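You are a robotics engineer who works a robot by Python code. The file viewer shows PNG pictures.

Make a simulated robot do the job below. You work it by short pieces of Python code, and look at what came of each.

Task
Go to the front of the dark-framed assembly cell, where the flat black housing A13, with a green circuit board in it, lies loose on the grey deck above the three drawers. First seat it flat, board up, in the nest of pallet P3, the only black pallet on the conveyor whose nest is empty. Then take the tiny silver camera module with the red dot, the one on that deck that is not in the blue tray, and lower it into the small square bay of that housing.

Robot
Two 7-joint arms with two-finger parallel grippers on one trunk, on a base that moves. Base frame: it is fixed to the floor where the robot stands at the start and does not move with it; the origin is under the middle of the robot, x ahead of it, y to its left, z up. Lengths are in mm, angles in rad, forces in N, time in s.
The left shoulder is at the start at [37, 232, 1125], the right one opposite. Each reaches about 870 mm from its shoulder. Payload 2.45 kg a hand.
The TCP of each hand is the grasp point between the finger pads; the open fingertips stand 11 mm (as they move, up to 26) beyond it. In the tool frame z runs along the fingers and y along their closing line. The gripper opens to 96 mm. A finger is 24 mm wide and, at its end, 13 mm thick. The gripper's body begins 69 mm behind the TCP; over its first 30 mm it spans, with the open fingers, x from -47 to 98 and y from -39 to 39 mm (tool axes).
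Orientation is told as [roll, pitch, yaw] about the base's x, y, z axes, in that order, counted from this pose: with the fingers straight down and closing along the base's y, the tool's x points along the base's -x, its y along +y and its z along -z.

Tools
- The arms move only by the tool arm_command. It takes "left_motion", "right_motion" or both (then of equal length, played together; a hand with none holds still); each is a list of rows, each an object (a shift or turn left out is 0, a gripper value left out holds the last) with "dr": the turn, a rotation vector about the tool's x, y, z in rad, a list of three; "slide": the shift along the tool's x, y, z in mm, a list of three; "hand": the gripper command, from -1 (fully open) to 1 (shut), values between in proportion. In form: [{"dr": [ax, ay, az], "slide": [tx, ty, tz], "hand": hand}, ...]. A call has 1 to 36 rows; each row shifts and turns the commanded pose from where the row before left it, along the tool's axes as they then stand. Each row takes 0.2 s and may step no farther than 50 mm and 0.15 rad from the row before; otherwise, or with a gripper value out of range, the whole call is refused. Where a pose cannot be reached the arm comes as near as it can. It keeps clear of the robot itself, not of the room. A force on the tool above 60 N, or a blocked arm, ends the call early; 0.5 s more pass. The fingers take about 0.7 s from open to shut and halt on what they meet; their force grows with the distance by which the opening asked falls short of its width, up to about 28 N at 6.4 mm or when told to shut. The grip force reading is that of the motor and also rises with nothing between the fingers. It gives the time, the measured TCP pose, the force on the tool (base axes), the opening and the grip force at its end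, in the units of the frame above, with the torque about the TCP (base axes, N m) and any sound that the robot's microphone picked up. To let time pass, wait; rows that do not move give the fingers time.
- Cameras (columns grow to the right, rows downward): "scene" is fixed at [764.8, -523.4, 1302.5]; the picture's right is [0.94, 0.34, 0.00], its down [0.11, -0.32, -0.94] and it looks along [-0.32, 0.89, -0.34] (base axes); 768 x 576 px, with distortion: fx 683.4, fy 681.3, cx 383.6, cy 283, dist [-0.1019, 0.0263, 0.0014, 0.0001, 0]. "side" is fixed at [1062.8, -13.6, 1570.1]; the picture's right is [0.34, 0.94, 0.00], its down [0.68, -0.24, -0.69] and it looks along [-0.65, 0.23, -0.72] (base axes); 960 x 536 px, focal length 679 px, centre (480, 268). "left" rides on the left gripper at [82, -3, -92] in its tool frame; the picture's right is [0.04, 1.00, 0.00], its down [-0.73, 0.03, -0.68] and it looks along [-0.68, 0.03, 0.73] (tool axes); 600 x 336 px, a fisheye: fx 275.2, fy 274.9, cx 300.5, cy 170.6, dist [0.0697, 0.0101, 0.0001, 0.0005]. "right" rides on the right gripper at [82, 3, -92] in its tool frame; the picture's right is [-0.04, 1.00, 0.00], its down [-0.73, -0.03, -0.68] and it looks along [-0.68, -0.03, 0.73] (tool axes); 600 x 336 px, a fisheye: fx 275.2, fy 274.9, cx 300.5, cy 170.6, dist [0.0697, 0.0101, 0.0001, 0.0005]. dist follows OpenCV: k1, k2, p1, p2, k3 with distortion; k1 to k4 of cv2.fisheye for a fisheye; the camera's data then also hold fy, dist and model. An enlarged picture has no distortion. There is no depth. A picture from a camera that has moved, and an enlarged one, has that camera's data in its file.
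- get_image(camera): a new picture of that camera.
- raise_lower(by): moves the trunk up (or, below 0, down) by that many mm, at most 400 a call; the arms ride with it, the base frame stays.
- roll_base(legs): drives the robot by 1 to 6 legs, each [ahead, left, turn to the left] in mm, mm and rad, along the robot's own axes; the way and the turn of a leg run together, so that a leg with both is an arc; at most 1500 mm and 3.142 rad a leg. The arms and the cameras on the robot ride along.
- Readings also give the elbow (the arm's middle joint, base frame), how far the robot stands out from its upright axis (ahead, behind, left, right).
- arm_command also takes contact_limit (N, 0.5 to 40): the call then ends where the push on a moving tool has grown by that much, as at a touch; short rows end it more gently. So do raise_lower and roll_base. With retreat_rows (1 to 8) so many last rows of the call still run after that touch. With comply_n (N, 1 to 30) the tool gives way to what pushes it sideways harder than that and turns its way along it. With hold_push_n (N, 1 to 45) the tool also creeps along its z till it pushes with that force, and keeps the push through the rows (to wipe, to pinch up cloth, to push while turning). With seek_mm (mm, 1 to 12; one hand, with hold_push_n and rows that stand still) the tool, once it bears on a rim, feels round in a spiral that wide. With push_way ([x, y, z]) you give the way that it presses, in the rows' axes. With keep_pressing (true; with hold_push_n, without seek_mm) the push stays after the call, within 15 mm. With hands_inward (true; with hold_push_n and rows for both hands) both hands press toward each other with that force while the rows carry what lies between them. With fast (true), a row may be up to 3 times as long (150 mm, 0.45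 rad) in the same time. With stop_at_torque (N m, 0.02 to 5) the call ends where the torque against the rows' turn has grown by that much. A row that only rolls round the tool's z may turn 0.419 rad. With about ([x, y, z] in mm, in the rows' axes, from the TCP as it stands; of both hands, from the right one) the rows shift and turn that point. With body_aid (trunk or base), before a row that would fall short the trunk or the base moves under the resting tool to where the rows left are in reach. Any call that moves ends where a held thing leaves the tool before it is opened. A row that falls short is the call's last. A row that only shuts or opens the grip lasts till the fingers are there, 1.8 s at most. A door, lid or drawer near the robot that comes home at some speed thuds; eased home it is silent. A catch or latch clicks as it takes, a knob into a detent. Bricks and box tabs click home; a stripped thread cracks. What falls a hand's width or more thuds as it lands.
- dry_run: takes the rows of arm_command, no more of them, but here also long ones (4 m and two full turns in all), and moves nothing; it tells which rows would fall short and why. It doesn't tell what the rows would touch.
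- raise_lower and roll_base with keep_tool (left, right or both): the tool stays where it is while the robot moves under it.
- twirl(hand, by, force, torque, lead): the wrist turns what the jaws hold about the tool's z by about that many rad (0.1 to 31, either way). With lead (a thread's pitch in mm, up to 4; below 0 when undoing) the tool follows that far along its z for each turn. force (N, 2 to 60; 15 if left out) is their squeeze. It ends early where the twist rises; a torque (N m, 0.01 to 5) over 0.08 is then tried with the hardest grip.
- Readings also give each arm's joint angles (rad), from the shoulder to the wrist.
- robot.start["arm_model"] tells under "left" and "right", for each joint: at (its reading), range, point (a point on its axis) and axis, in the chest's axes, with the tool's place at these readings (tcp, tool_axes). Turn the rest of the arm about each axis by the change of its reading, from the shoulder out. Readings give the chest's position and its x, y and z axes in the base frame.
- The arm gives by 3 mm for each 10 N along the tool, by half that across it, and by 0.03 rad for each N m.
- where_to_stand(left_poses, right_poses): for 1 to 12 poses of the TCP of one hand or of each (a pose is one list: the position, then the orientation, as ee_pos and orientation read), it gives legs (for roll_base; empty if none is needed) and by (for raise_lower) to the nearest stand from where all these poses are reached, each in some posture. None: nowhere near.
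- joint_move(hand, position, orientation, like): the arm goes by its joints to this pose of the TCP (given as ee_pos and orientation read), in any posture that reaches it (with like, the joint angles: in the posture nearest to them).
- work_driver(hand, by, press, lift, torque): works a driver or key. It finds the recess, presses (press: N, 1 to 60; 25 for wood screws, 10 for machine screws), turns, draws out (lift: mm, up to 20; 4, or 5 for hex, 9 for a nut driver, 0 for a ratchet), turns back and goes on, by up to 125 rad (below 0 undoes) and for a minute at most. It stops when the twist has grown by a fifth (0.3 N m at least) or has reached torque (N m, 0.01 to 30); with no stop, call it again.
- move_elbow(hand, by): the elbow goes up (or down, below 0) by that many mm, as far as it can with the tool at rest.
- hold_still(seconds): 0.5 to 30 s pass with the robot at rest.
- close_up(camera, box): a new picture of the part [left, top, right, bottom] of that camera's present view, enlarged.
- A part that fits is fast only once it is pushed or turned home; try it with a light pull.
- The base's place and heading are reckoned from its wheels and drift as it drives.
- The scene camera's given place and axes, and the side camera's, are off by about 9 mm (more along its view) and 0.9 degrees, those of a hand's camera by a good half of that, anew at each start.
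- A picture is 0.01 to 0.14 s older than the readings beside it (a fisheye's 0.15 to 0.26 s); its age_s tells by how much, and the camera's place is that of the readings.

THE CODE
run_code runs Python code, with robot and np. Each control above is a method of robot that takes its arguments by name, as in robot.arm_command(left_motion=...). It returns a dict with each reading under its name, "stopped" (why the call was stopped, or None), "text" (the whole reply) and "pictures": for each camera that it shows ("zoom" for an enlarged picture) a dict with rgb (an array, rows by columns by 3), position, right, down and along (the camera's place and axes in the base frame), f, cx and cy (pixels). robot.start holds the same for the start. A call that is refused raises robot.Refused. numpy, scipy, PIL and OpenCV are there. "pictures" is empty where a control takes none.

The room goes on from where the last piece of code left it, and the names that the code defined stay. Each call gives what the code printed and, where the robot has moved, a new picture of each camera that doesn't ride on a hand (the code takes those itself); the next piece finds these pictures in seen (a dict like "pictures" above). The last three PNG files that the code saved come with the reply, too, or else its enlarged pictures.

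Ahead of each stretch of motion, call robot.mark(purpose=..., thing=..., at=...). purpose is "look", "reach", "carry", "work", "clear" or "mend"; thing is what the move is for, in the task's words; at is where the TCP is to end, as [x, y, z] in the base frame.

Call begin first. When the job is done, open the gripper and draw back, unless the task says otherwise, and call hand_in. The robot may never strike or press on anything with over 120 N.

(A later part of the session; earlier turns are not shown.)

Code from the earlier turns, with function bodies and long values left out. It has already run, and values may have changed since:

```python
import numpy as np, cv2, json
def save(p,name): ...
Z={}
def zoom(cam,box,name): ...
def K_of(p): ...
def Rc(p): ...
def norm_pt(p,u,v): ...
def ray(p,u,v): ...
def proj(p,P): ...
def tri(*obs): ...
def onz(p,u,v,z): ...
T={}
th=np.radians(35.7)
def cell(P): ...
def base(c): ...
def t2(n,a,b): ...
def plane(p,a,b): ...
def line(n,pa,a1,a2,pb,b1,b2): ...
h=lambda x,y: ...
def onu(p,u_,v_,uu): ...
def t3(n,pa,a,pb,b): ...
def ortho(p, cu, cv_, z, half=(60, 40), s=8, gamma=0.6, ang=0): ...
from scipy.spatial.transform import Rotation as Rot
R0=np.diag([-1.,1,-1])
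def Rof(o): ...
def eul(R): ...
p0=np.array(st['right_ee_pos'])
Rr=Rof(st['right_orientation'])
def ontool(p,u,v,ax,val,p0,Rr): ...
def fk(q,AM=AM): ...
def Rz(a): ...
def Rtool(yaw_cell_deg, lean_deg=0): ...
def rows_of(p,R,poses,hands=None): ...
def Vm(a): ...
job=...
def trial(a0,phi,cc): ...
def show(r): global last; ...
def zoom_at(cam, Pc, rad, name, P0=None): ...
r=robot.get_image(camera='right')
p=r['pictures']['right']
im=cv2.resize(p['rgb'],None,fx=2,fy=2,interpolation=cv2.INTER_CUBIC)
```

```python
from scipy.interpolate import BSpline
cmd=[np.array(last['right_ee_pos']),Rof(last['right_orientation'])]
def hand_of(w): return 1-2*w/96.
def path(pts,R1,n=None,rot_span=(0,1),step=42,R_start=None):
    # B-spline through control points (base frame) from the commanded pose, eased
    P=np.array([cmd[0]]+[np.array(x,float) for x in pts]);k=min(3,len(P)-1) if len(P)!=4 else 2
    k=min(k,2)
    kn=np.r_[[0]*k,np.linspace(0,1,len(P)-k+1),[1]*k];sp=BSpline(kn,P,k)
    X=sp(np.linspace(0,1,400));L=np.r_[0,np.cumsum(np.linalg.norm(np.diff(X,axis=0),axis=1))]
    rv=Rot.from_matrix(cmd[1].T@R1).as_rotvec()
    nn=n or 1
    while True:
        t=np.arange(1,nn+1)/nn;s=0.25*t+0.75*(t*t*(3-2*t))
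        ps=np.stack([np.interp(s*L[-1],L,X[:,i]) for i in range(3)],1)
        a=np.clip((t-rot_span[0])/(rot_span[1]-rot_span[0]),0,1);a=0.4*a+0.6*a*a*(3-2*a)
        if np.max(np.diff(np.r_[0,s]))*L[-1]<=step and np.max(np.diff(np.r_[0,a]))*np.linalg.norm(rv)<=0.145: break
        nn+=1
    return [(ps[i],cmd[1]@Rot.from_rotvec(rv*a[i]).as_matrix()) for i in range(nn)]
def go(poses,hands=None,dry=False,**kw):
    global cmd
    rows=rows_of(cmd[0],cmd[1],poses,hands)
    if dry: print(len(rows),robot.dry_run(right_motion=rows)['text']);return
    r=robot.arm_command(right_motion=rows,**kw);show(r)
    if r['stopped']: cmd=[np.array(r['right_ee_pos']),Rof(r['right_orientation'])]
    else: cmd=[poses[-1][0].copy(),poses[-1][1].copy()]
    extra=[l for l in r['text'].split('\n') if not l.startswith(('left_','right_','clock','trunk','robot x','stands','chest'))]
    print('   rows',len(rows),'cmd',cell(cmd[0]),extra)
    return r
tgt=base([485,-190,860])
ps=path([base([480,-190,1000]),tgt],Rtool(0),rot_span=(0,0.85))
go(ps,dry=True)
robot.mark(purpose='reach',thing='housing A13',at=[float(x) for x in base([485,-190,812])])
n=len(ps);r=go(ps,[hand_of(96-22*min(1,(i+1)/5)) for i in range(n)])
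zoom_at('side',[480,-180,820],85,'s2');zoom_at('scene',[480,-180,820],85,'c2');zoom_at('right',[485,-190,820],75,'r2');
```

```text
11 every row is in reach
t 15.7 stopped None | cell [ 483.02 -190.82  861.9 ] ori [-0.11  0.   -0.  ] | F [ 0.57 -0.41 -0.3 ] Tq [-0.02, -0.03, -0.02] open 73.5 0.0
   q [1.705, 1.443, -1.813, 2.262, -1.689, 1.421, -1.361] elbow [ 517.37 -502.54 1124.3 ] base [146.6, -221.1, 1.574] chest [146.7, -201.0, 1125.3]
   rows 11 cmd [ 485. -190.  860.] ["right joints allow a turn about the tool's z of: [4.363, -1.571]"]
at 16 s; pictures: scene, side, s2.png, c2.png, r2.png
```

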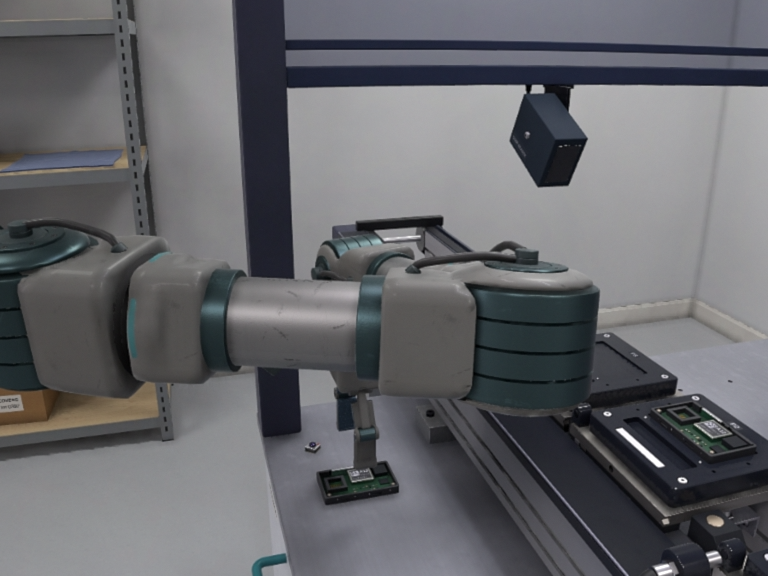

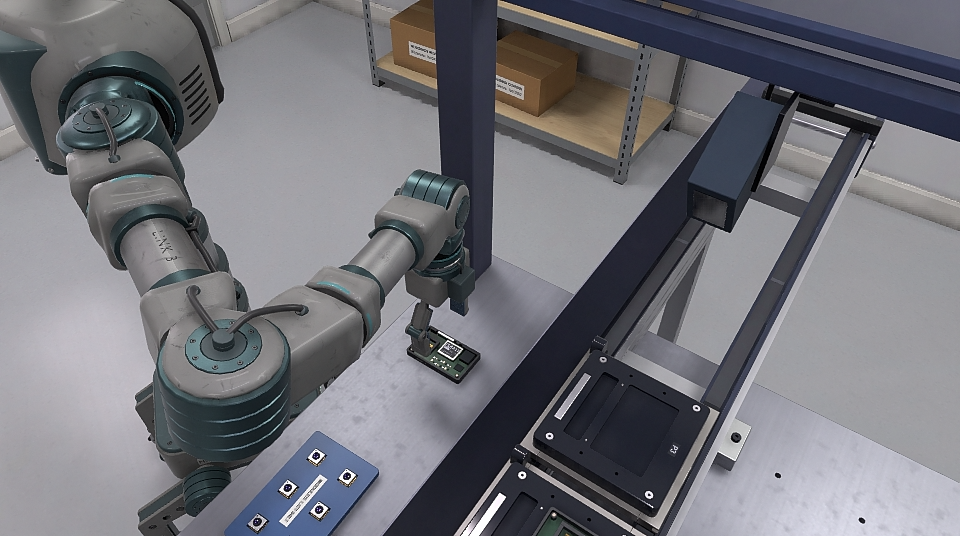

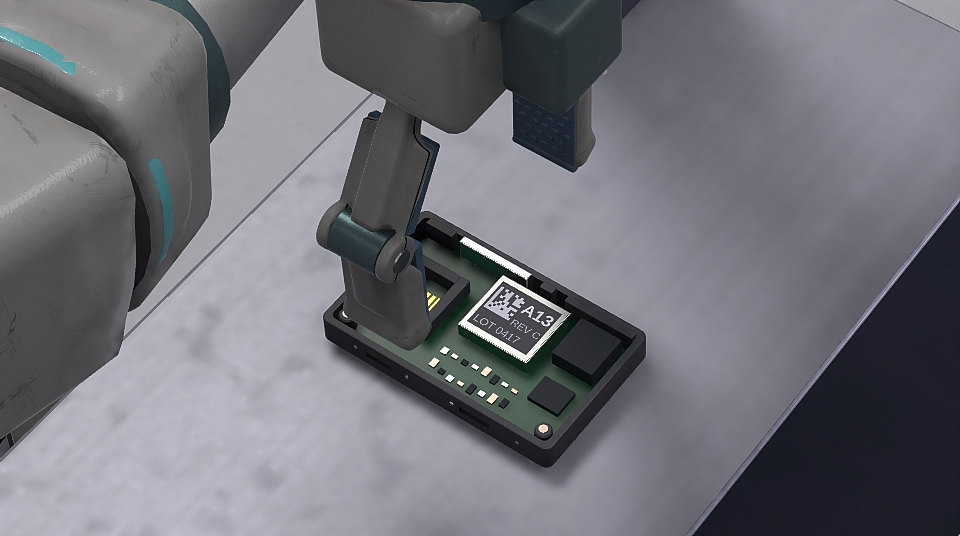

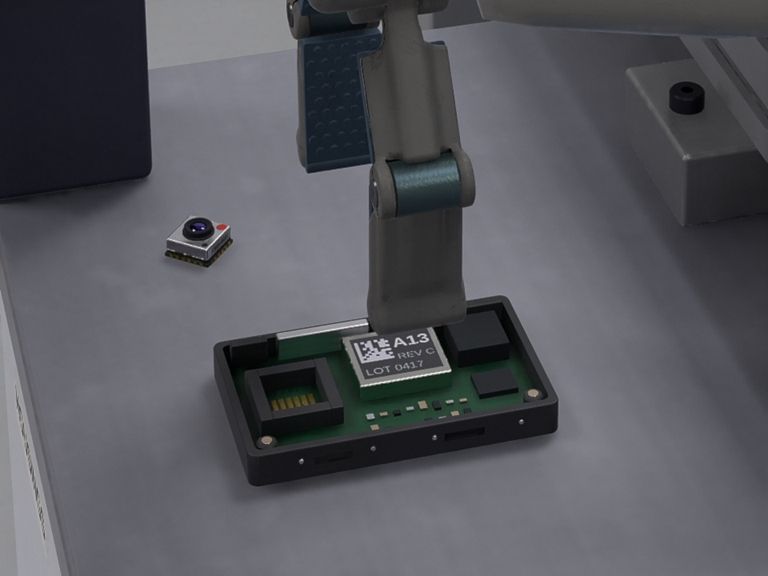

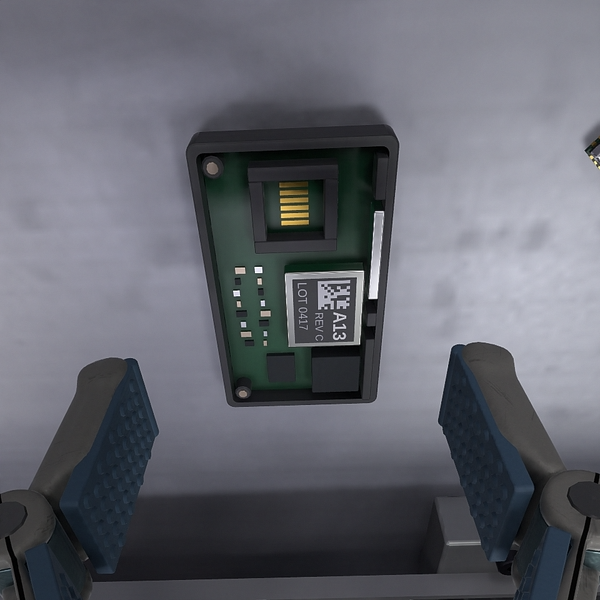

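```python
t3('padL','s2',(513,139),'c2',(307,171))
z=T['padL'][2]
print(cell(onz(Z['s2'],574,171,z)))
from scipy.optimize import least_squares
def pnp(obs):
    # obs: list of (pic,u,v,P world); all pics share one pose. returns corrected pose
    p=obs[0][0];R_=Rc(p);o=np.array(p['position'],float)
    def f(x):
        R2=R_@Rot.from_rotvec(x[3:]).as_matrix().T;res=[]
        for pic,u,v,P in obs:
            c=R2@(P-o-x[:3]);n=norm_pt(pic,u,v);res+=list(np.cross(c/np.linalg.norm(c),n/np.linalg.norm(n))*pic['f'])
        return np.array(res)
    s=least_squares(f,np.zeros(6),x_scale=[1,1,1,.005,.005,.005])
    print('pnp shift(cell)',cell(s.x[:3]),'rot deg(cell)',np.degrees(cell(s.x[3:])),'rms',np.sqrt(np.mean(s.fun**2)))
    return o+s.x[:3],R_@Rot.from_rotvec(s.x[3:]).as_matrix().T
def withpose(p,o,R_):
    q=dict(p);q['position']=o;q['right'],q['down'],q['along']=R_;return q
r2=Z['r2']
O2=[(r2,212,168,T['h_screw1']),(r2,243.5,393.5,T['h_screw2']),(r2,364,271,T['sh_TL']),(r2,360,345,T['sh_TR']),(r2,287.5,346.5,T['sh_BR']),(r2,285,273,T['sh_BL']),(r2,339,165,T['bay_o_TL']),(r2,336,251,T['bay_o_TR']),(r2,255,254,T['bay_o_BR']),(r2,248,168,T['bay_o_BL'])]
o,R_=pnp(O2);r2c=withpose(r2,o,R_)
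P,e=tri((r2c,451,346),(Z['s2'],513,139),(Z['c2'],307,171));print(cell(P),e)
for q in [(451,346),(438,419),(136,359),(159,431)]: print(cell(onz(r2c,*q,z)))
a,b_=Z['r1_h'],Z['r1_p']
O1=[(a,57,311,T['h_screw1']),(a,150.5,547,T['h_screw2']),(a,445,167.5,T['reddot']),(b_,416,172.5,T['p_s1']),(b_,494,390.5,T['p_s2']),(b_,125.5,474,T['p_s3']),(b_,377.5,262,T['p_pin1']),(b_,98,331.5,T['p_pin2'])]
pnp(O1)
```

```text
padL [461.07 156.51 838.03] [ 465.76 -141.96  838.03] [0.8, 0.8]
[ 490.53 -142.4   838.03]
pnp shift(cell) [-11.73  11.03 -17.18] rot deg(cell) [ 0.11 -0.76  0.01] rms 0.6641140648316106
[ 465.52 -142.41  837.86] [0.9, 0.7, 1.0]
[ 464.6  -143.27  838.03]
[ 488.04 -142.92  838.03]
[ 465.21 -216.82  838.03]
[ 489.31 -216.71  838.03]
pnp shift(cell) [-10.51   8.69  -9.21] rot deg(cell) [ 0.72 -0.08  0.07] rms 0.49543290597293155
at 16 s; pictures: none, as the robot has not moved
```

```python
tgt=cmd[0]+base([2.4,-0.2,-50.8])
ps=path([tgt],cmd[1],n=4)
r=go(ps)
if not r['stopped'] and np.linalg.norm(r['right_contact_force'])<4:
    r=go([(cmd[0],cmd[1])]*3,[hand_of(60),1,1])
zoom_at('side',[480,-180,795],70,'s3');zoom_at('scene',[480,-180,795],60,'c3');zoom_at('right',[487,-190,805],65,'r3');
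```

```text
t 16.9 stopped None | cell [ 485.63 -191.46  810.7 ] ori [-0.17  0.   -0.  ] | F [ 0.47 -0.71  0.8 ] Tq [-0.02, -0.03, 0.05] open 73.5 0.1
   q [1.593, 1.408, -1.864, 2.211, -1.796, 1.299, -1.353] elbow [ 521.2  -494.46 1109.7 ] base [146.6, -221.1, 1.574] chest [146.7, -200.9, 1125.2]
   rows 4 cmd [ 487.4 -190.2  809.2] ["right joints allow a turn about the tool's z of: [4.363, -1.571]"]
t 18.1 stopped None | cell [ 486.44 -191.19  811.5 ] ori [0.   0.   0.11] | F [-0.45  0.57  1.7 ] Tq [0.02, -0.03, -0.01] open 55.9 27.6
   q [1.593, 1.414, -1.862, 2.213, -1.794, 1.297, -1.358] elbow [ 518.76 -497.01 1111.3 ] base [146.6, -221.1, 1.574] chest [146.5, -201.0, 1125.2]
   rows 3 cmd [ 487.4 -190.2  809.2] ["right joints allow a turn about the tool's z of: [4.363, -1.571]"]
at 18 s; pictures: scene, side, s3.png, c3.png, r3.png
```

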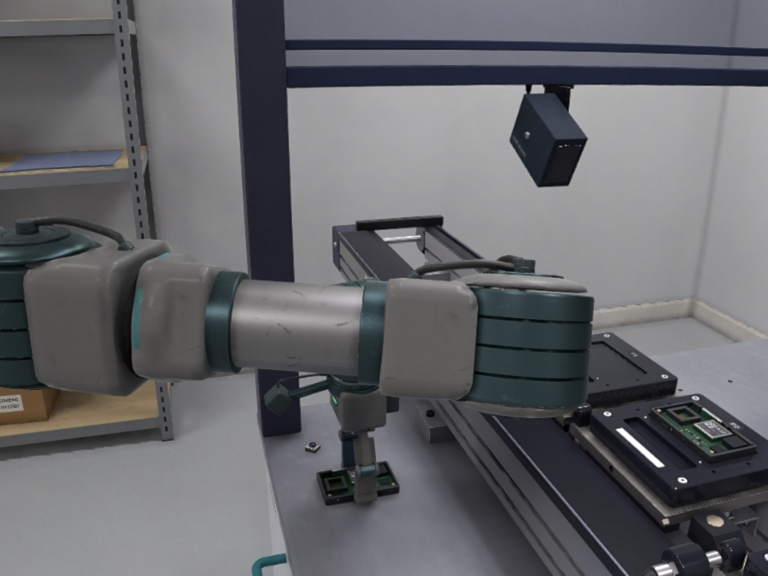

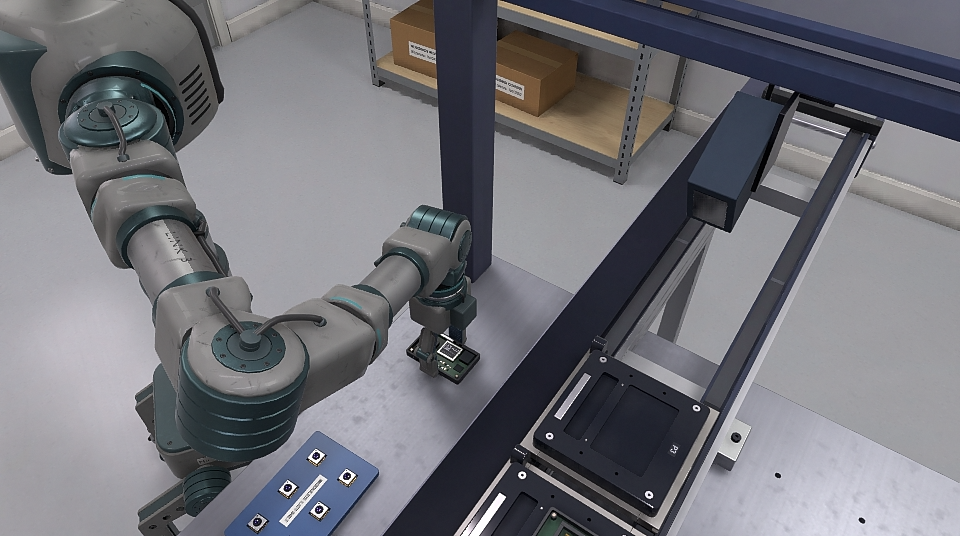

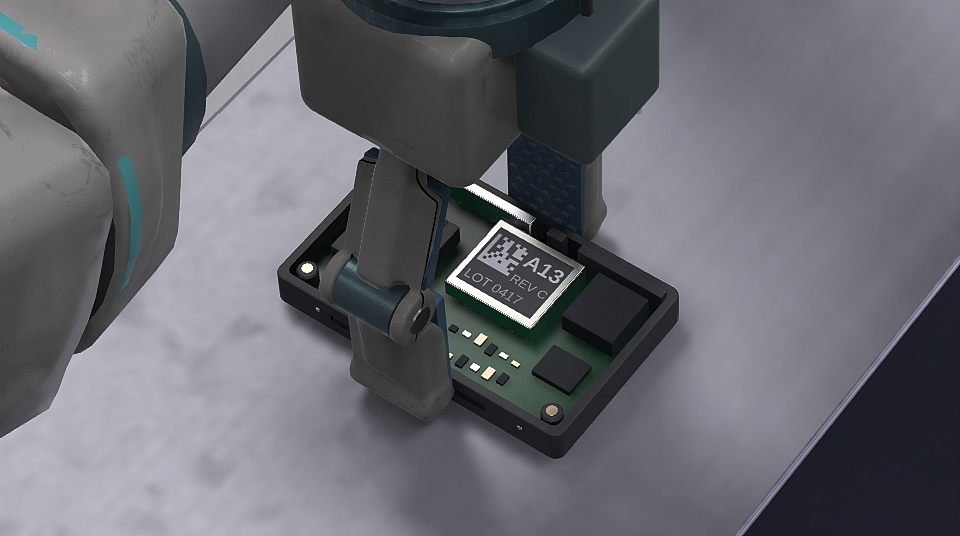

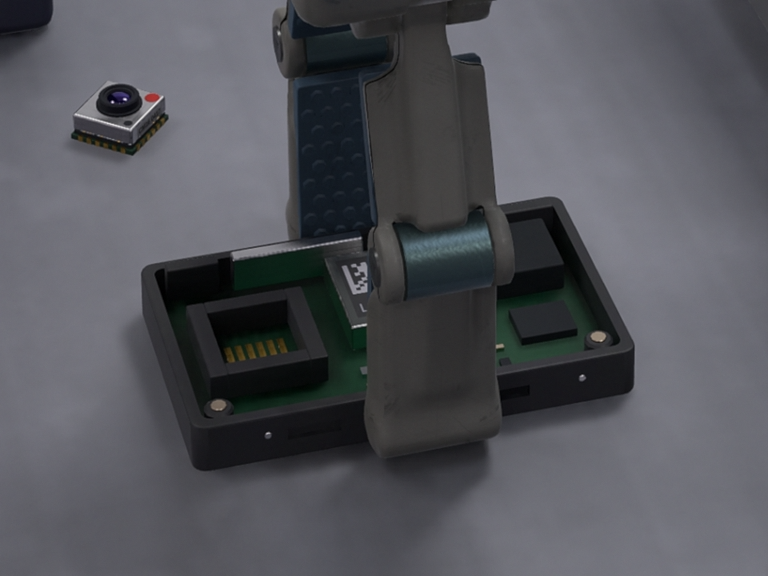

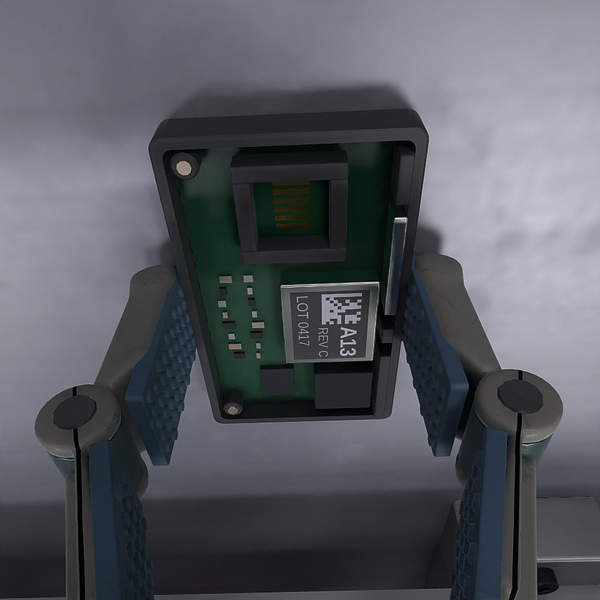

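```python
g0=cell(cmd[0]);seat=g0+[297.9,-51.2,156.8]
ps=path([base([g0[0],g0[1],1003]),base([630,-215,1003]),base([seat[0],seat[1],1000]),base(seat+[0,0,18])],Rtool(-90),rot_span=(0.12,0.9))
go(ps,dry=True)
robot.mark(purpose='carry',thing='housing A13 to the nest of pallet P3',at=[float(x) for x in base(seat)])
r=go(ps)
zoom_at('side',[777,-231,950],70,'s4');zoom_at('scene',[777,-231,950],65,'c4');zoom_at('right',cell(cmd[0])+[0,0,-10],70,'r4');
```

```text
19 every row is in reach
t 19.7 stopped stopped in row 7 (right hand): the held thing left the tool; the commanded pose is now the measured one | cell [ 498.22 -192.63  930.  ] ori [  0.4    0.23 -18.11] | F [-0.08 -0.8   0.2 ] Tq [-0.03, -0.03, -0.02] open 0.0 21.7
   q [1.763, 1.475, -1.641, 2.241, -1.538, 1.587, -1.107] elbow [ 511.28 -512.21 1129.4 ] base [146.5, -221.1, 1.574] chest [146.7, -201.1, 1125.2]
   rows 19 cmd [ 498.22 -192.63  930.  ] ["right joints allow a turn about the tool's z of: [4.014, -1.745]", 'stopped in row 7 (right hand): the held thing left the tool; the commanded pose is now the measured one']
at 20 s; pictures: scene, side, s4.png, c4.png, r4.png
```

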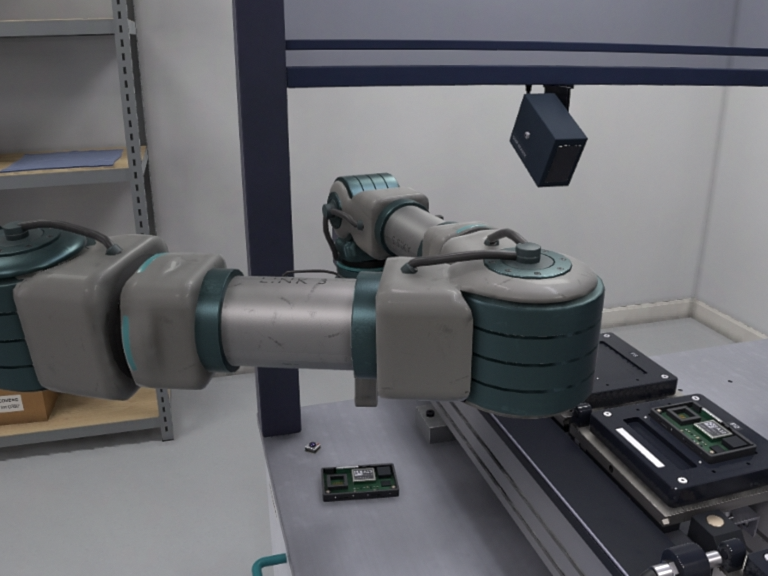

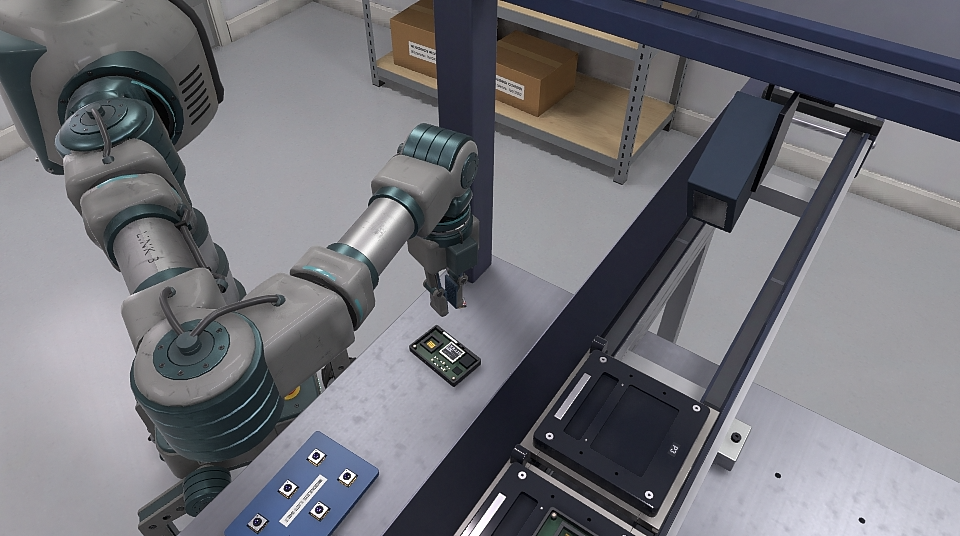

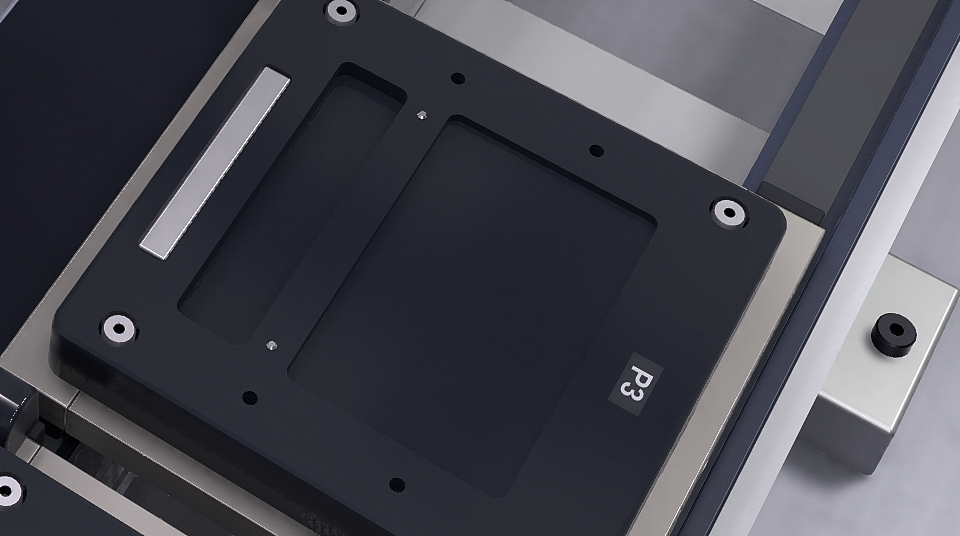

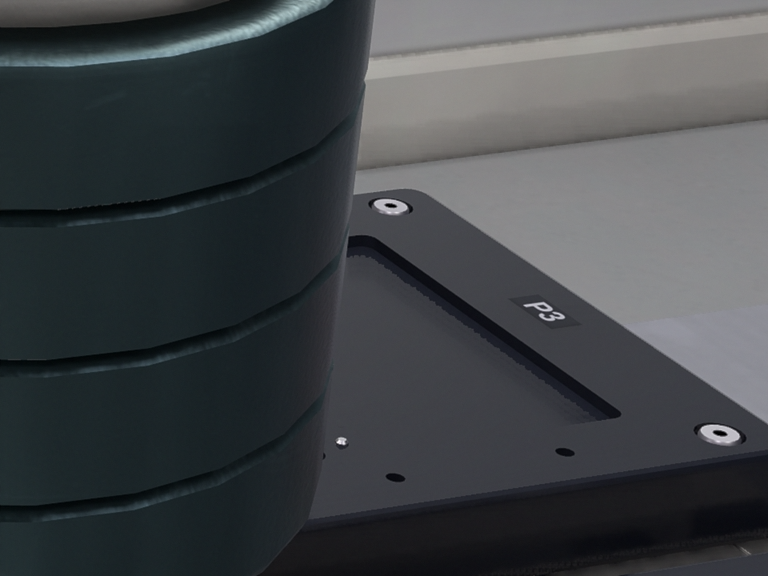

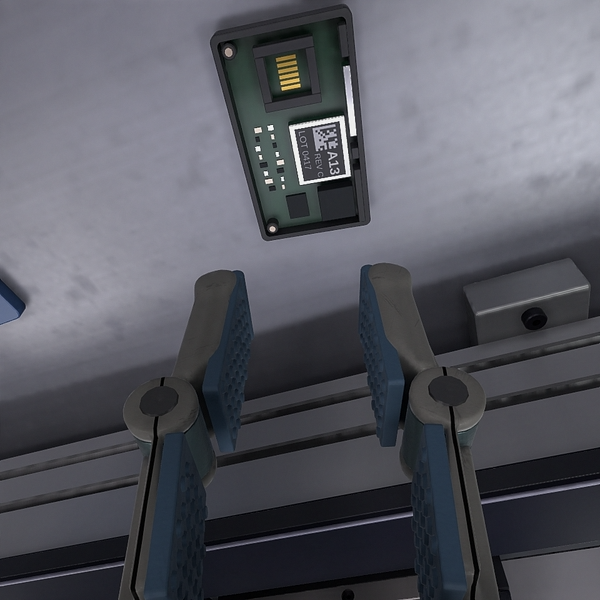

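```python
r3=Z['r3']
for n,a,b_ in [('g_s1',(307,268),(218.5,405)),('g_s2',(551.5,411),(598.5,337))]: t3(n,'s3',a,'c3',b_)
O3=[(r3,184,168,T['h_screw1']),(r3,233,410,T['h_screw2']),(r3,380,283,T['sh_TL']),(r3,372,361,T['sh_TR']),(r3,285,363,T['sh_BR']),(r3,280,286,T['sh_BL']),(r3,348,163,T['bay_o_TL']),(r3,344,260,T['bay_o_TR']),(r3,242,263,T['bay_o_BR']),(r3,231,168,T['bay_o_BL'])]
o,R_=pnp(O3);r3c=withpose(r3,o,R_)
def crop(p,box,s=4,g=0.6):
    a=p['rgb'][box[1]:box[3],box[0]:box[2]];a=(255*(a/255.)**g).astype(np.uint8)
    return cv2.resize(a,None,fx=s,fy=s,interpolation=cv2.INTER_CUBIC)
save(crop(r3,[20,230,580,490],3),'a.png')
save(crop(r2,[0,330,600,590],3),'b.png')
zoom_at('side',[480,-180,785],55,'s5');
```

```text
g_s1 [475.12  92.51 789.  ] [ 439.82 -202.13  789.  ] [0.5, 0.5]
g_s2 [540.11 139.01 789.25] [ 519.73 -202.29  789.25] [0.5, 0.5]
pnp shift(cell) [-10.16  12.59 -15.36] rot deg(cell) [-0.17 -0.3  -0.46] rms 0.9160125644488848
at 20 s; pictures: a.png, b.png, s5.png
```

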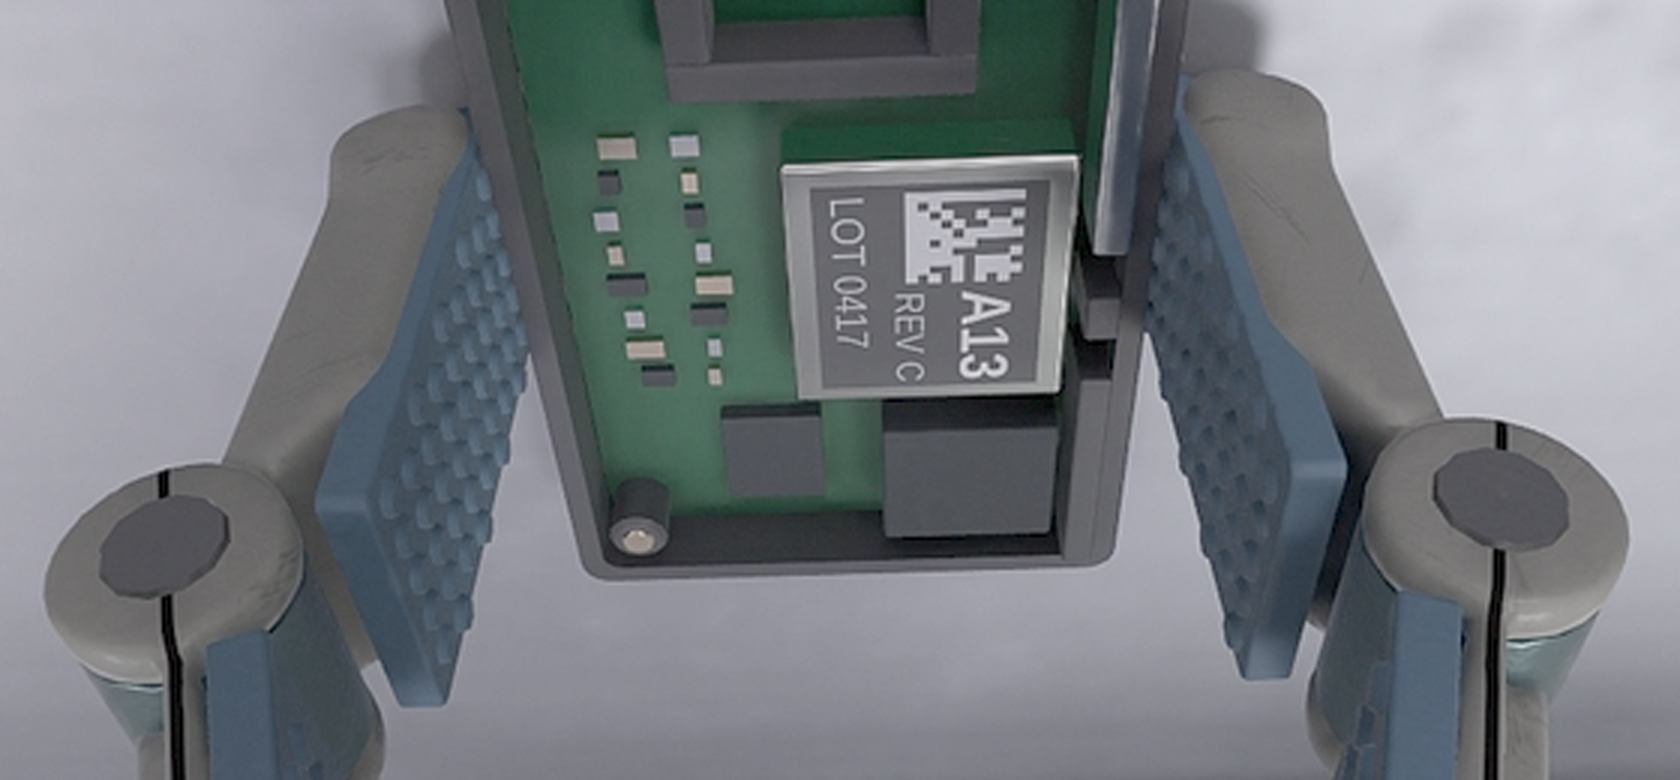

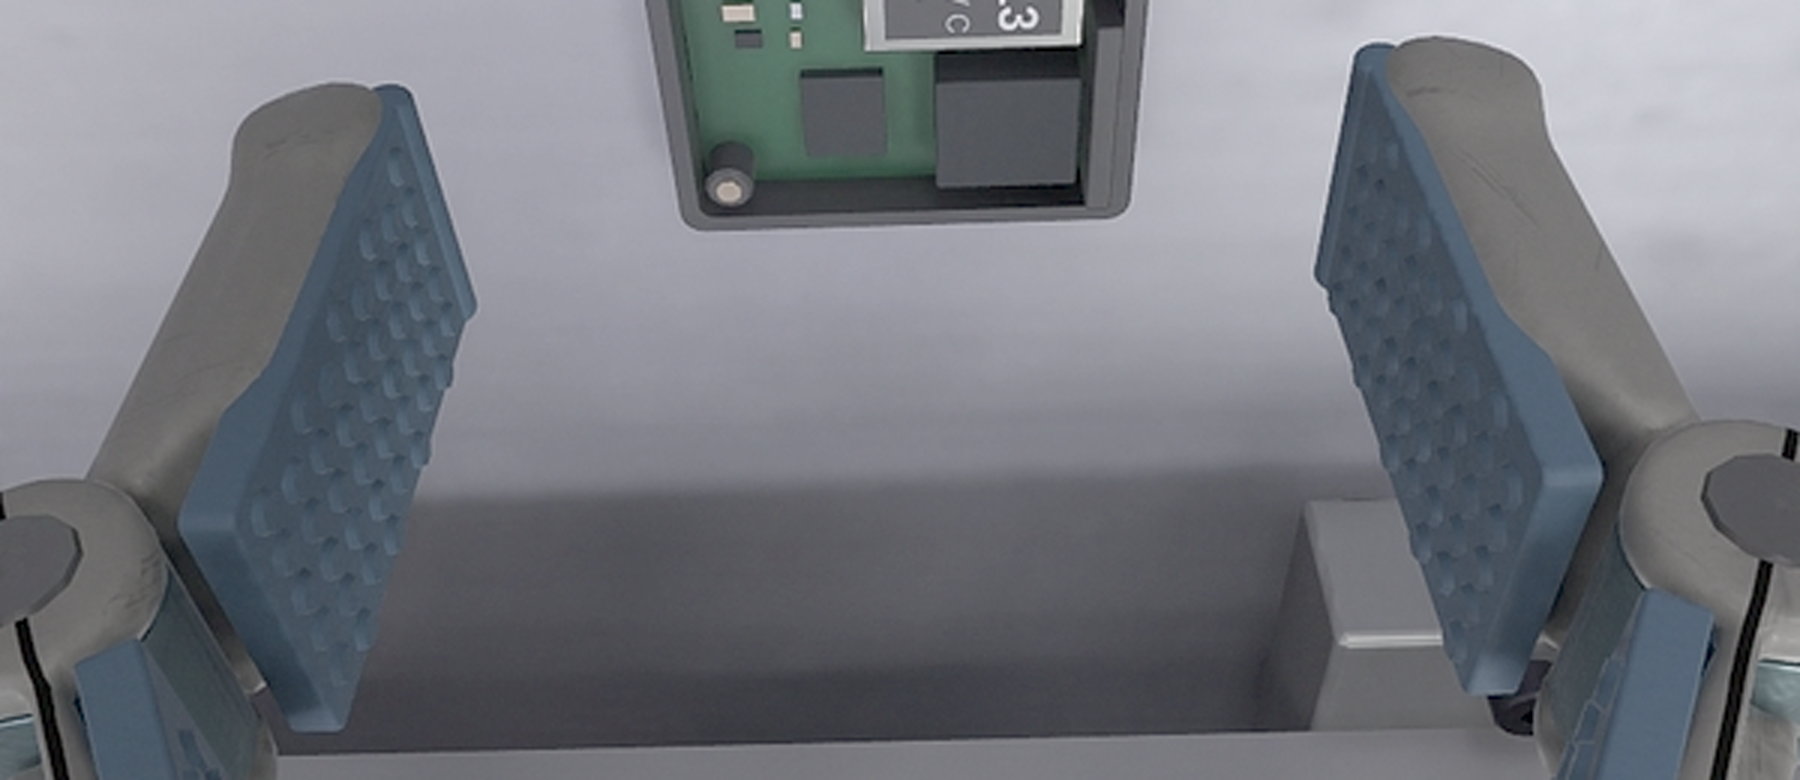

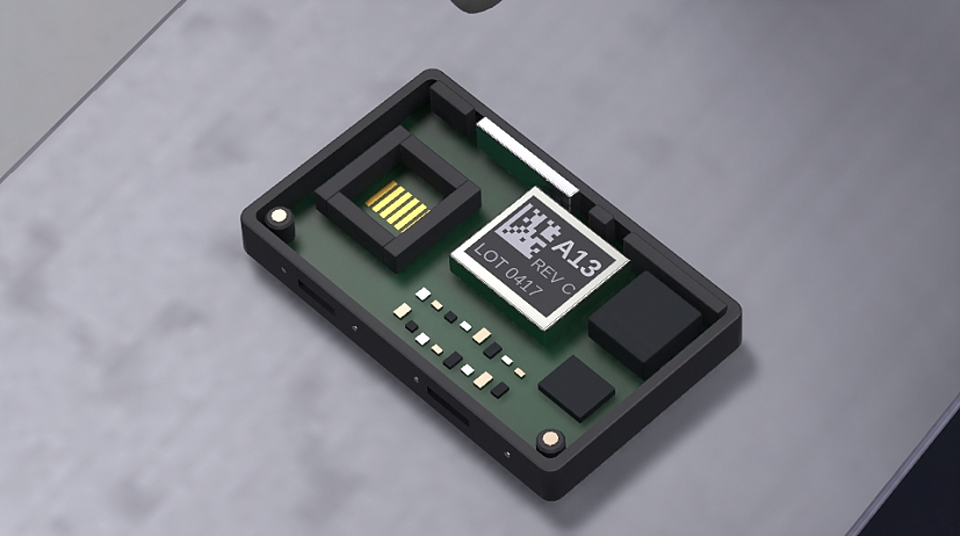

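```python
def tl(p,u,v,x=12.): return ontool(p,u,v,0,x,p['tcp'],p['R'])
for nm,p,off,pts in [('free',r2,(0,330),dict(tipin=((410,90),(1355,52)),tipout=((236,130),(1535,80)),topin=((232,530),(1545,485)),topout=((182,522),(1602,478)),kn=((10,565),(1775,505)))),
                      ('load',r3,(20,230),dict(tipout=((333,148),(1323,110)),topin=((368,512),(1292,470)),topout=((318,505),(1347,465)),kn=((165,545),(1502,498))))]:
    print(nm,p['R'].T@(p['position']-p['tcp']))
    for k,(a,b_) in pts.items():
        A=tl(p,a[0]/3+off[0],a[1]/3+off[1],14 if k=='kn' else 12);B=tl(p,b_[0]/3+off[0],b_[1]/3+off[1],14 if k=='kn' else 12);print('  ',k,A,B,'gap',round(B[1]-A[1],2))
zoom_at('scene',[480,-180,785],55,'c5');
zoom_at('right',cell(cmd[0])+[0,0,5],45,'r5');
zoom_at('side',cell(cmd[0])+[-6,11,-10],45,'s5f');
```

```text
free [ 80.63   3.44 -92.81]
   tipin [ 12.   -34.45   1.  ] [12.   34.55  1.65] gap 69.0
   tipout [ 12.   -46.13  -3.09] [12.   46.26 -2.43] gap 92.39
   topin [ 12.   -35.42 -39.05] [ 12.    36.11 -38.4 ] gap 71.53
   topout [ 12.   -38.42 -38.4 ] [ 12.    39.27 -38.03] gap 77.69
   kn [ 14.   -45.53 -42.53] [ 14.    46.34 -41.68] gap 91.87
load [ 82.81   4.01 -92.9 ]
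   tipout [ 12.   -38.03   3.81] [12.   39.45  4.41] gap 77.48
   topin [ 12.   -26.93 -33.41] [ 12.    28.99 -32.1 ] gap 55.91
   topout [ 12.   -30.15 -32.75] [ 12.    32.34 -31.83] gap 62.5
   kn [ 14.   -37.5  -37.15] [ 14.    39.64 -36.35] gap 77.14
at 20 s; pictures: c5.png, r5.png, s5f.png
```

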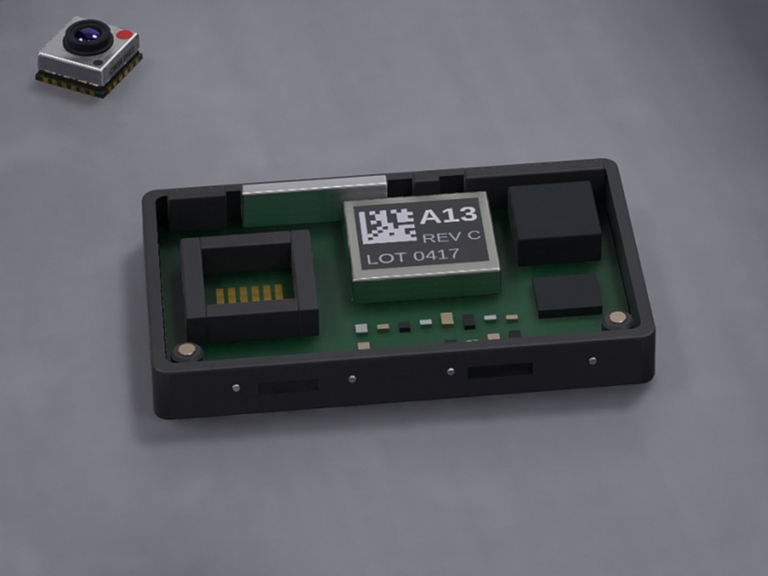

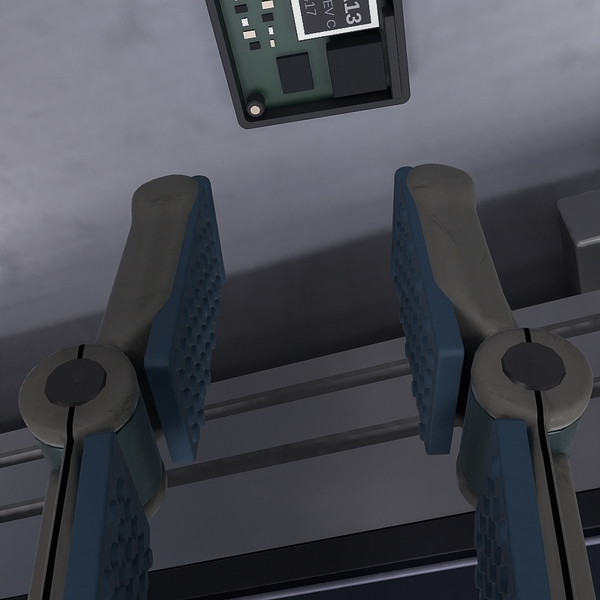

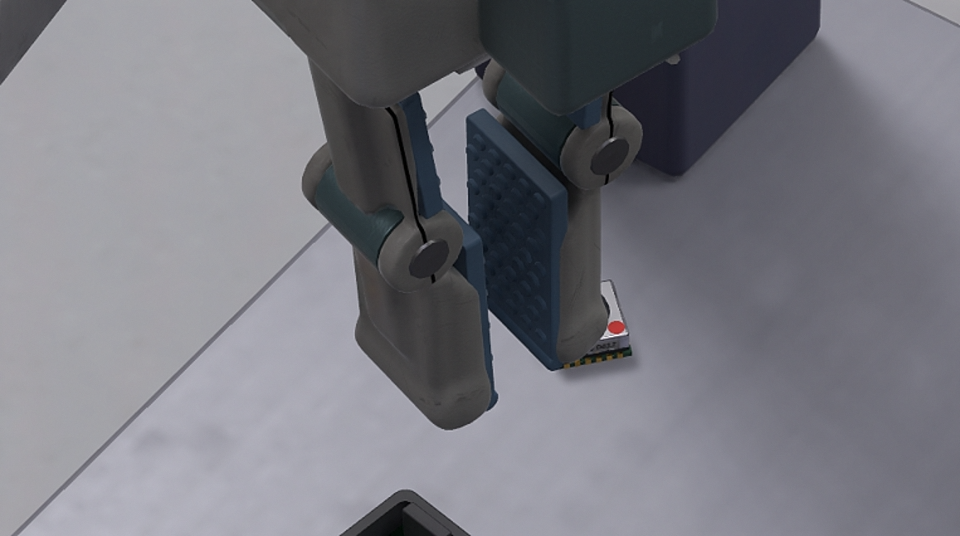

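```python
HM={k:Rz(np.radians(0.33))@(cell(T[k])-[479.7,-179.8,778.5]) for k in ['h_screw1','h_screw2','sh_TL','sh_TR','sh_BR','sh_BL','bay_o_TL','bay_o_TR','bay_o_BR','bay_o_BL']}
print(HM)
def hpose(s1,s2):
    a,b_=cell(s1),cell(s2);d=b_-a;d0=HM['h_screw2']-HM['h_screw1']
    ang=np.arctan2(d[1],d[0])-np.arctan2(d0[1],d0[0])
    c=(a+b_)/2-Rz(ang)@(HM['h_screw1']+HM['h_screw2'])/2
    print('housing',c,np.degrees(ang),'dz ends',d[2]-d0[2],'len',np.linalg.norm(d));return c,np.degrees(ang)
hc,ha=hpose(t3('n1','s5',(278,215),'c5',(187,349)),t3('n2','s5',(550,438),'c5',(618,317)))
g1=g0+[hc[0]-479.7,hc[1]+179.8+0.8,-1.2]
robot.mark(purpose='mend',thing='housing A13',at=[float(x) for x in base(g1)])
ps=path([base(g1+[0,0,60]),base(g1)],Rtool(ha),n=8,rot_span=(0,0.7))
r=go(ps,[hand_of(74)]*len(ps))
zoom_at('side',[480,-180,795],70,'s6');zoom_at('scene',[480,-180,795],60,'c6');zoom_at('right',[487,-190,805],65,'r6');
```

```text
{'h_screw1': array([-39.96, -21.33,  10.39]), 'h_screw2': array([ 39.92, -21.32,  10.68]), 'sh_TL': array([-7.8 , 21.45,  9.85]), 'sh_TR': array([19.92, 21.17,  9.78]), 'sh_BR': array([19.86, -2.84,  9.63]), 'sh_BL': array([-8.07, -2.61,  9.52]), 'bay_o_TL': array([-39.56,  12.88,   9.86]), 'bay_o_TR': array([-15.12,  12.84,   9.96]), 'bay_o_BR': array([-15.16, -11.48,   9.72]), 'bay_o_BL': array([-39.76, -11.22,   9.51])}
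n1 [470.4   98.2  789.16] [ 439.31 -194.75  789.16] [0.5, 0.5]
n2 [541.95 133.83 789.32] [ 518.2  -207.57  789.32] [0.4, 0.4]
housing [ 482.2  -180.12  778.71] -9.237194812616076 dz ends -0.1353966929021908 len 79.9303727452049
t 21.7 stopped None | cell [ 489.3  -188.93  807.8 ] ori [-0.06  0.29 -9.34] | F [-0.16  0.12 -0.8 ] Tq [0.01, -0.01, 0.03] open 73.7 0.1
   q [1.504, 1.408, -1.773, 2.197, -1.799, 1.302, -1.203] elbow [ 520.93 -497.59 1105.2 ] base [146.6, -221.1, 1.574] chest [146.7, -200.9, 1125.2]
   rows 8 cmd [ 489.9  -189.72  808.  ] ["right joints allow a turn about the tool's z of: [4.189, -1.745]"]
at 22 s; pictures: scene, side, s6.png, c6.png, r6.png
```

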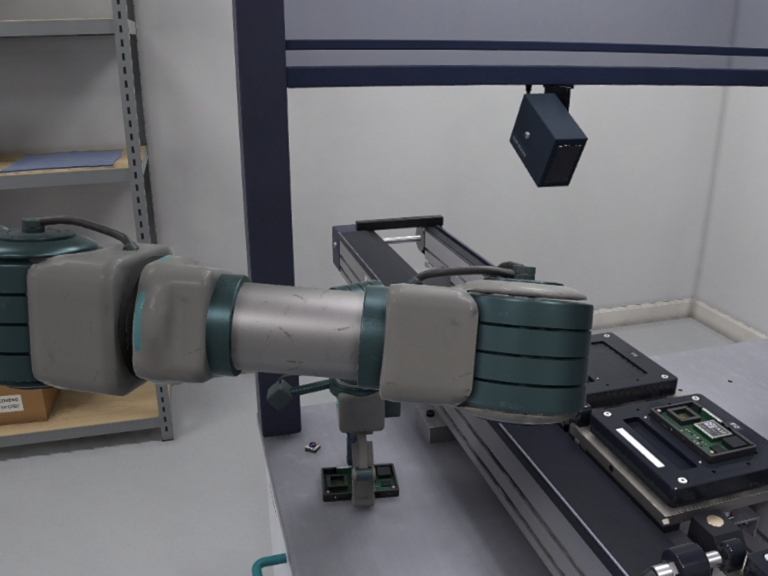

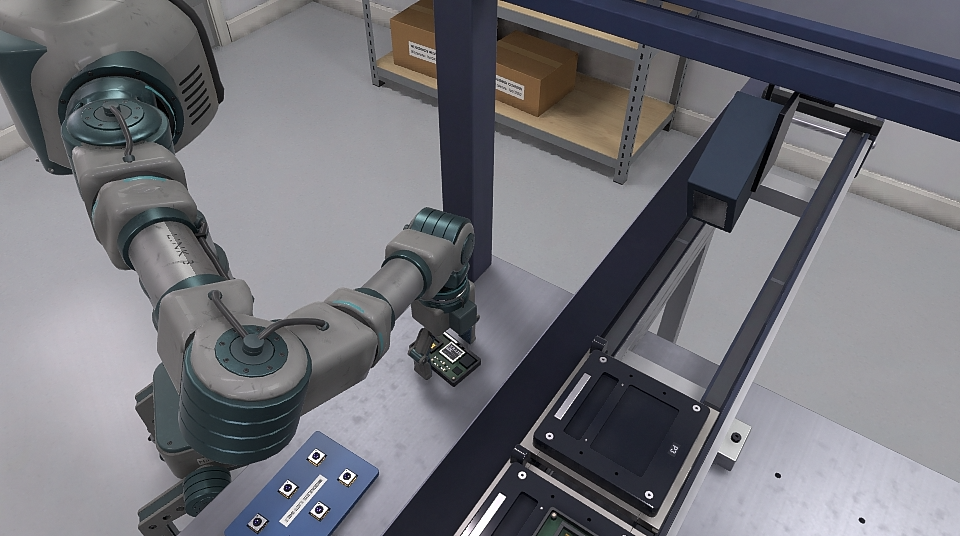

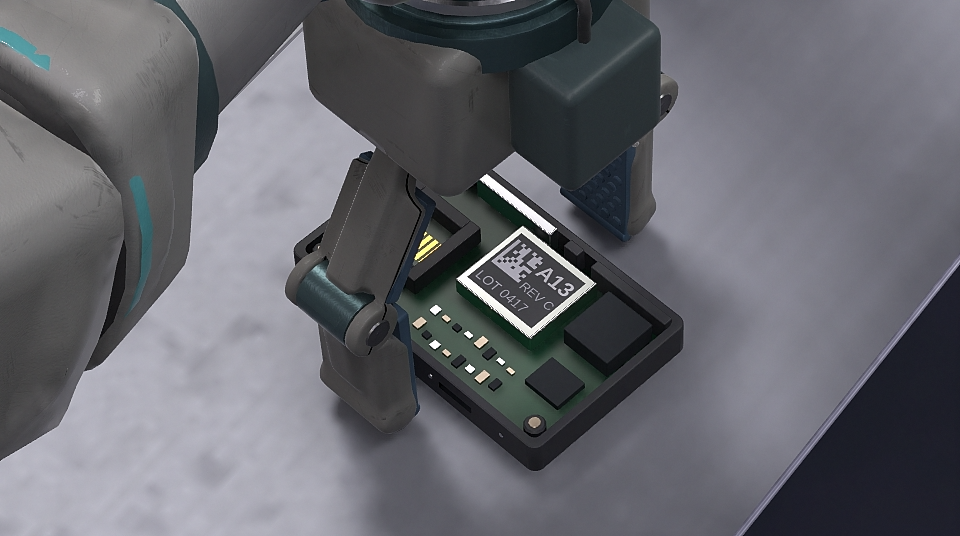

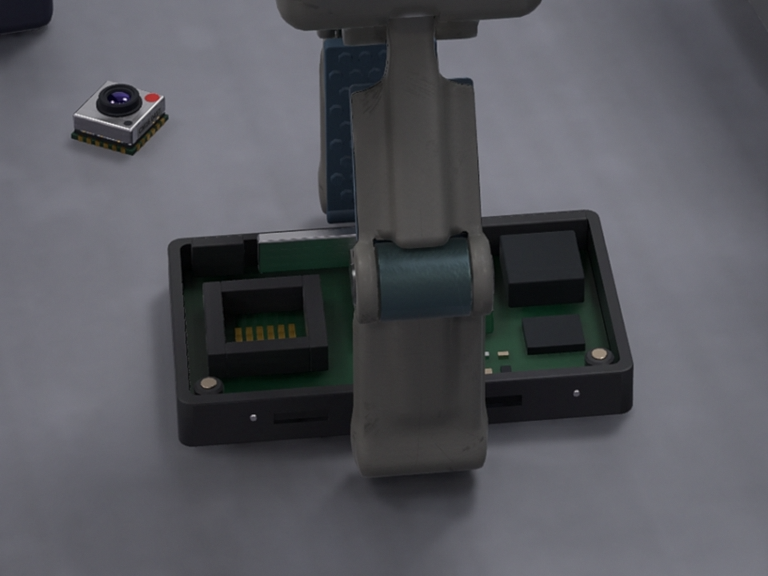

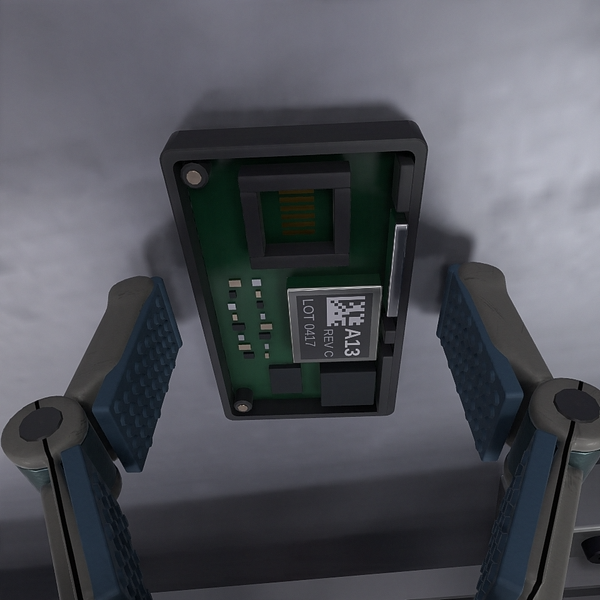

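```python
t3('padL','s6',(560,193),'c6',(328,222))
print(cell(onz(Z['s6'],625,241,T['padL'][2])))
def HW(k,c,a): return base(c+Rz(np.radians(a))@HM[k])
r6=Z['r6']
O6=[(r6,*q,HW(k,hc,ha)) for k,q in dict(h_screw1=(194,177.5),h_screw2=(242.5,407),sh_TL=(382,288),sh_TR=(376,360),sh_BR=(292,362),sh_BL=(288,291),bay_o_TL=(352,172),bay_o_TR=(348,265),bay_o_BR=(250,268),bay_o_BL=(239,176)).items()]
o,R_=pnp(O6);r6c=withpose(r6,o,R_)
P,e=tri((r6c,450,264),(Z['s6'],560,193),(Z['c6'],328,222));print(cell(P),e)
for q in [(450,265),(437,336),(161,278),(179,333)]: print(Rz(-np.radians(ha))@(cell(onz(r6c,*q,P[2]))-hc))
```

```text
padL [469.13 164.71 783.44] [ 477.09 -140.    783.44] [0.9, 0.9]
[ 501.68 -144.11  783.44]
pnp shift(cell) [-11.35  11.23 -13.37] rot deg(cell) [-0.06 -0.79  0.23] rms 0.8727971147999855
[ 477.24 -139.7   783.51] [0.6, 1.1, 0.8]
[-10.63  39.7    4.8 ]
[15.34 40.09  4.8 ]
[ -9.38 -36.93   4.8 ]
[ 11.08 -36.64   4.8 ]
at 22 s; pictures: none, as the robot has not moved
```

```python
t_=cmd[0]+base([-0.3,-1.0,1.3])
r=go([(t_,cmd[1])]*4,[hand_of(62),hand_of(51.5),None,None])
zoom_at('right',[487,-190,805],65,'r7a');
g1=cell(cmd[0])
robot.mark(purpose='carry',thing='housing A13 to the nest of pallet P3',at=[float(x) for x in base(seat)])
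ps=path([cmd[0]+[0,0,10]],cmd[1],n=4)
r=go(ps)
zoom_at('right',[487,-190,815],65,'r7b');
r=robot.hold_still(seconds=1.0);show(r)
zoom_at('right',[487,-190,815],65,'r7c');
zoom_at('scene',[480,-180,795],60,'c7');zoom_at('side',[480,-180,795],70,'s7');
save(np.hstack([Z[k]['rgb'] for k in ['r7a','r7b','r7c']]),'a.png')
```

```text
t 22.8 stopped None | cell [ 488.35 -191.45  810.  ] ori [-0.06  0.34 -9.34] | F [ 0.38 -0.15  0.7 ] Tq [0.06, -0.02, -0.05] open 55.9 16.4
   q [1.506, 1.412, -1.77, 2.201, -1.794, 1.307, -1.204] elbow [ 522.52 -495.03 1106.1 ] base [146.6, -221.1, 1.574] chest [146.7, -200.9, 1125.2]
   rows 4 cmd [ 489.6  -190.72  809.3 ] ["right joints allow a turn about the tool's z of: [4.189, -1.745]"]
t 23.9 stopped None | cell [ 488.79 -191.52  818.1 ] ori [-0.06  0.34 -9.34] | F [-0.92 -0.08 -0.1 ] Tq [0.03, -0.01, 0.01] open 55.9 16.6
   q [1.52, 1.422, -1.754, 2.211, -1.775, 1.332, -1.21] elbow [ 518.99 -498.91 1107.7 ] base [146.6, -221.1, 1.574] chest [146.7, -200.9, 1125.2]
   rows 4 cmd [ 489.6  -190.72  819.3 ] ["right joints allow a turn about the tool's z of: [4.189, -1.745]"]
t 24.9 stopped None | cell [ 488.99 -191.42  818.1 ] ori [-0.06  0.34 -9.34] | F [ 0.58 -0.05 -0.7 ] Tq [-0.01, 0.02, 0.01] open 55.9 16.4
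   q [1.52, 1.422, -1.754, 2.211, -1.775, 1.332, -1.21] elbow [ 518.99 -498.91 1107.7 ] base [146.6, -221.1, 1.574] chest [146.8, -200.9, 1125.2]
at 25 s; pictures: scene, side, c7.png, s7.png, a.png
```

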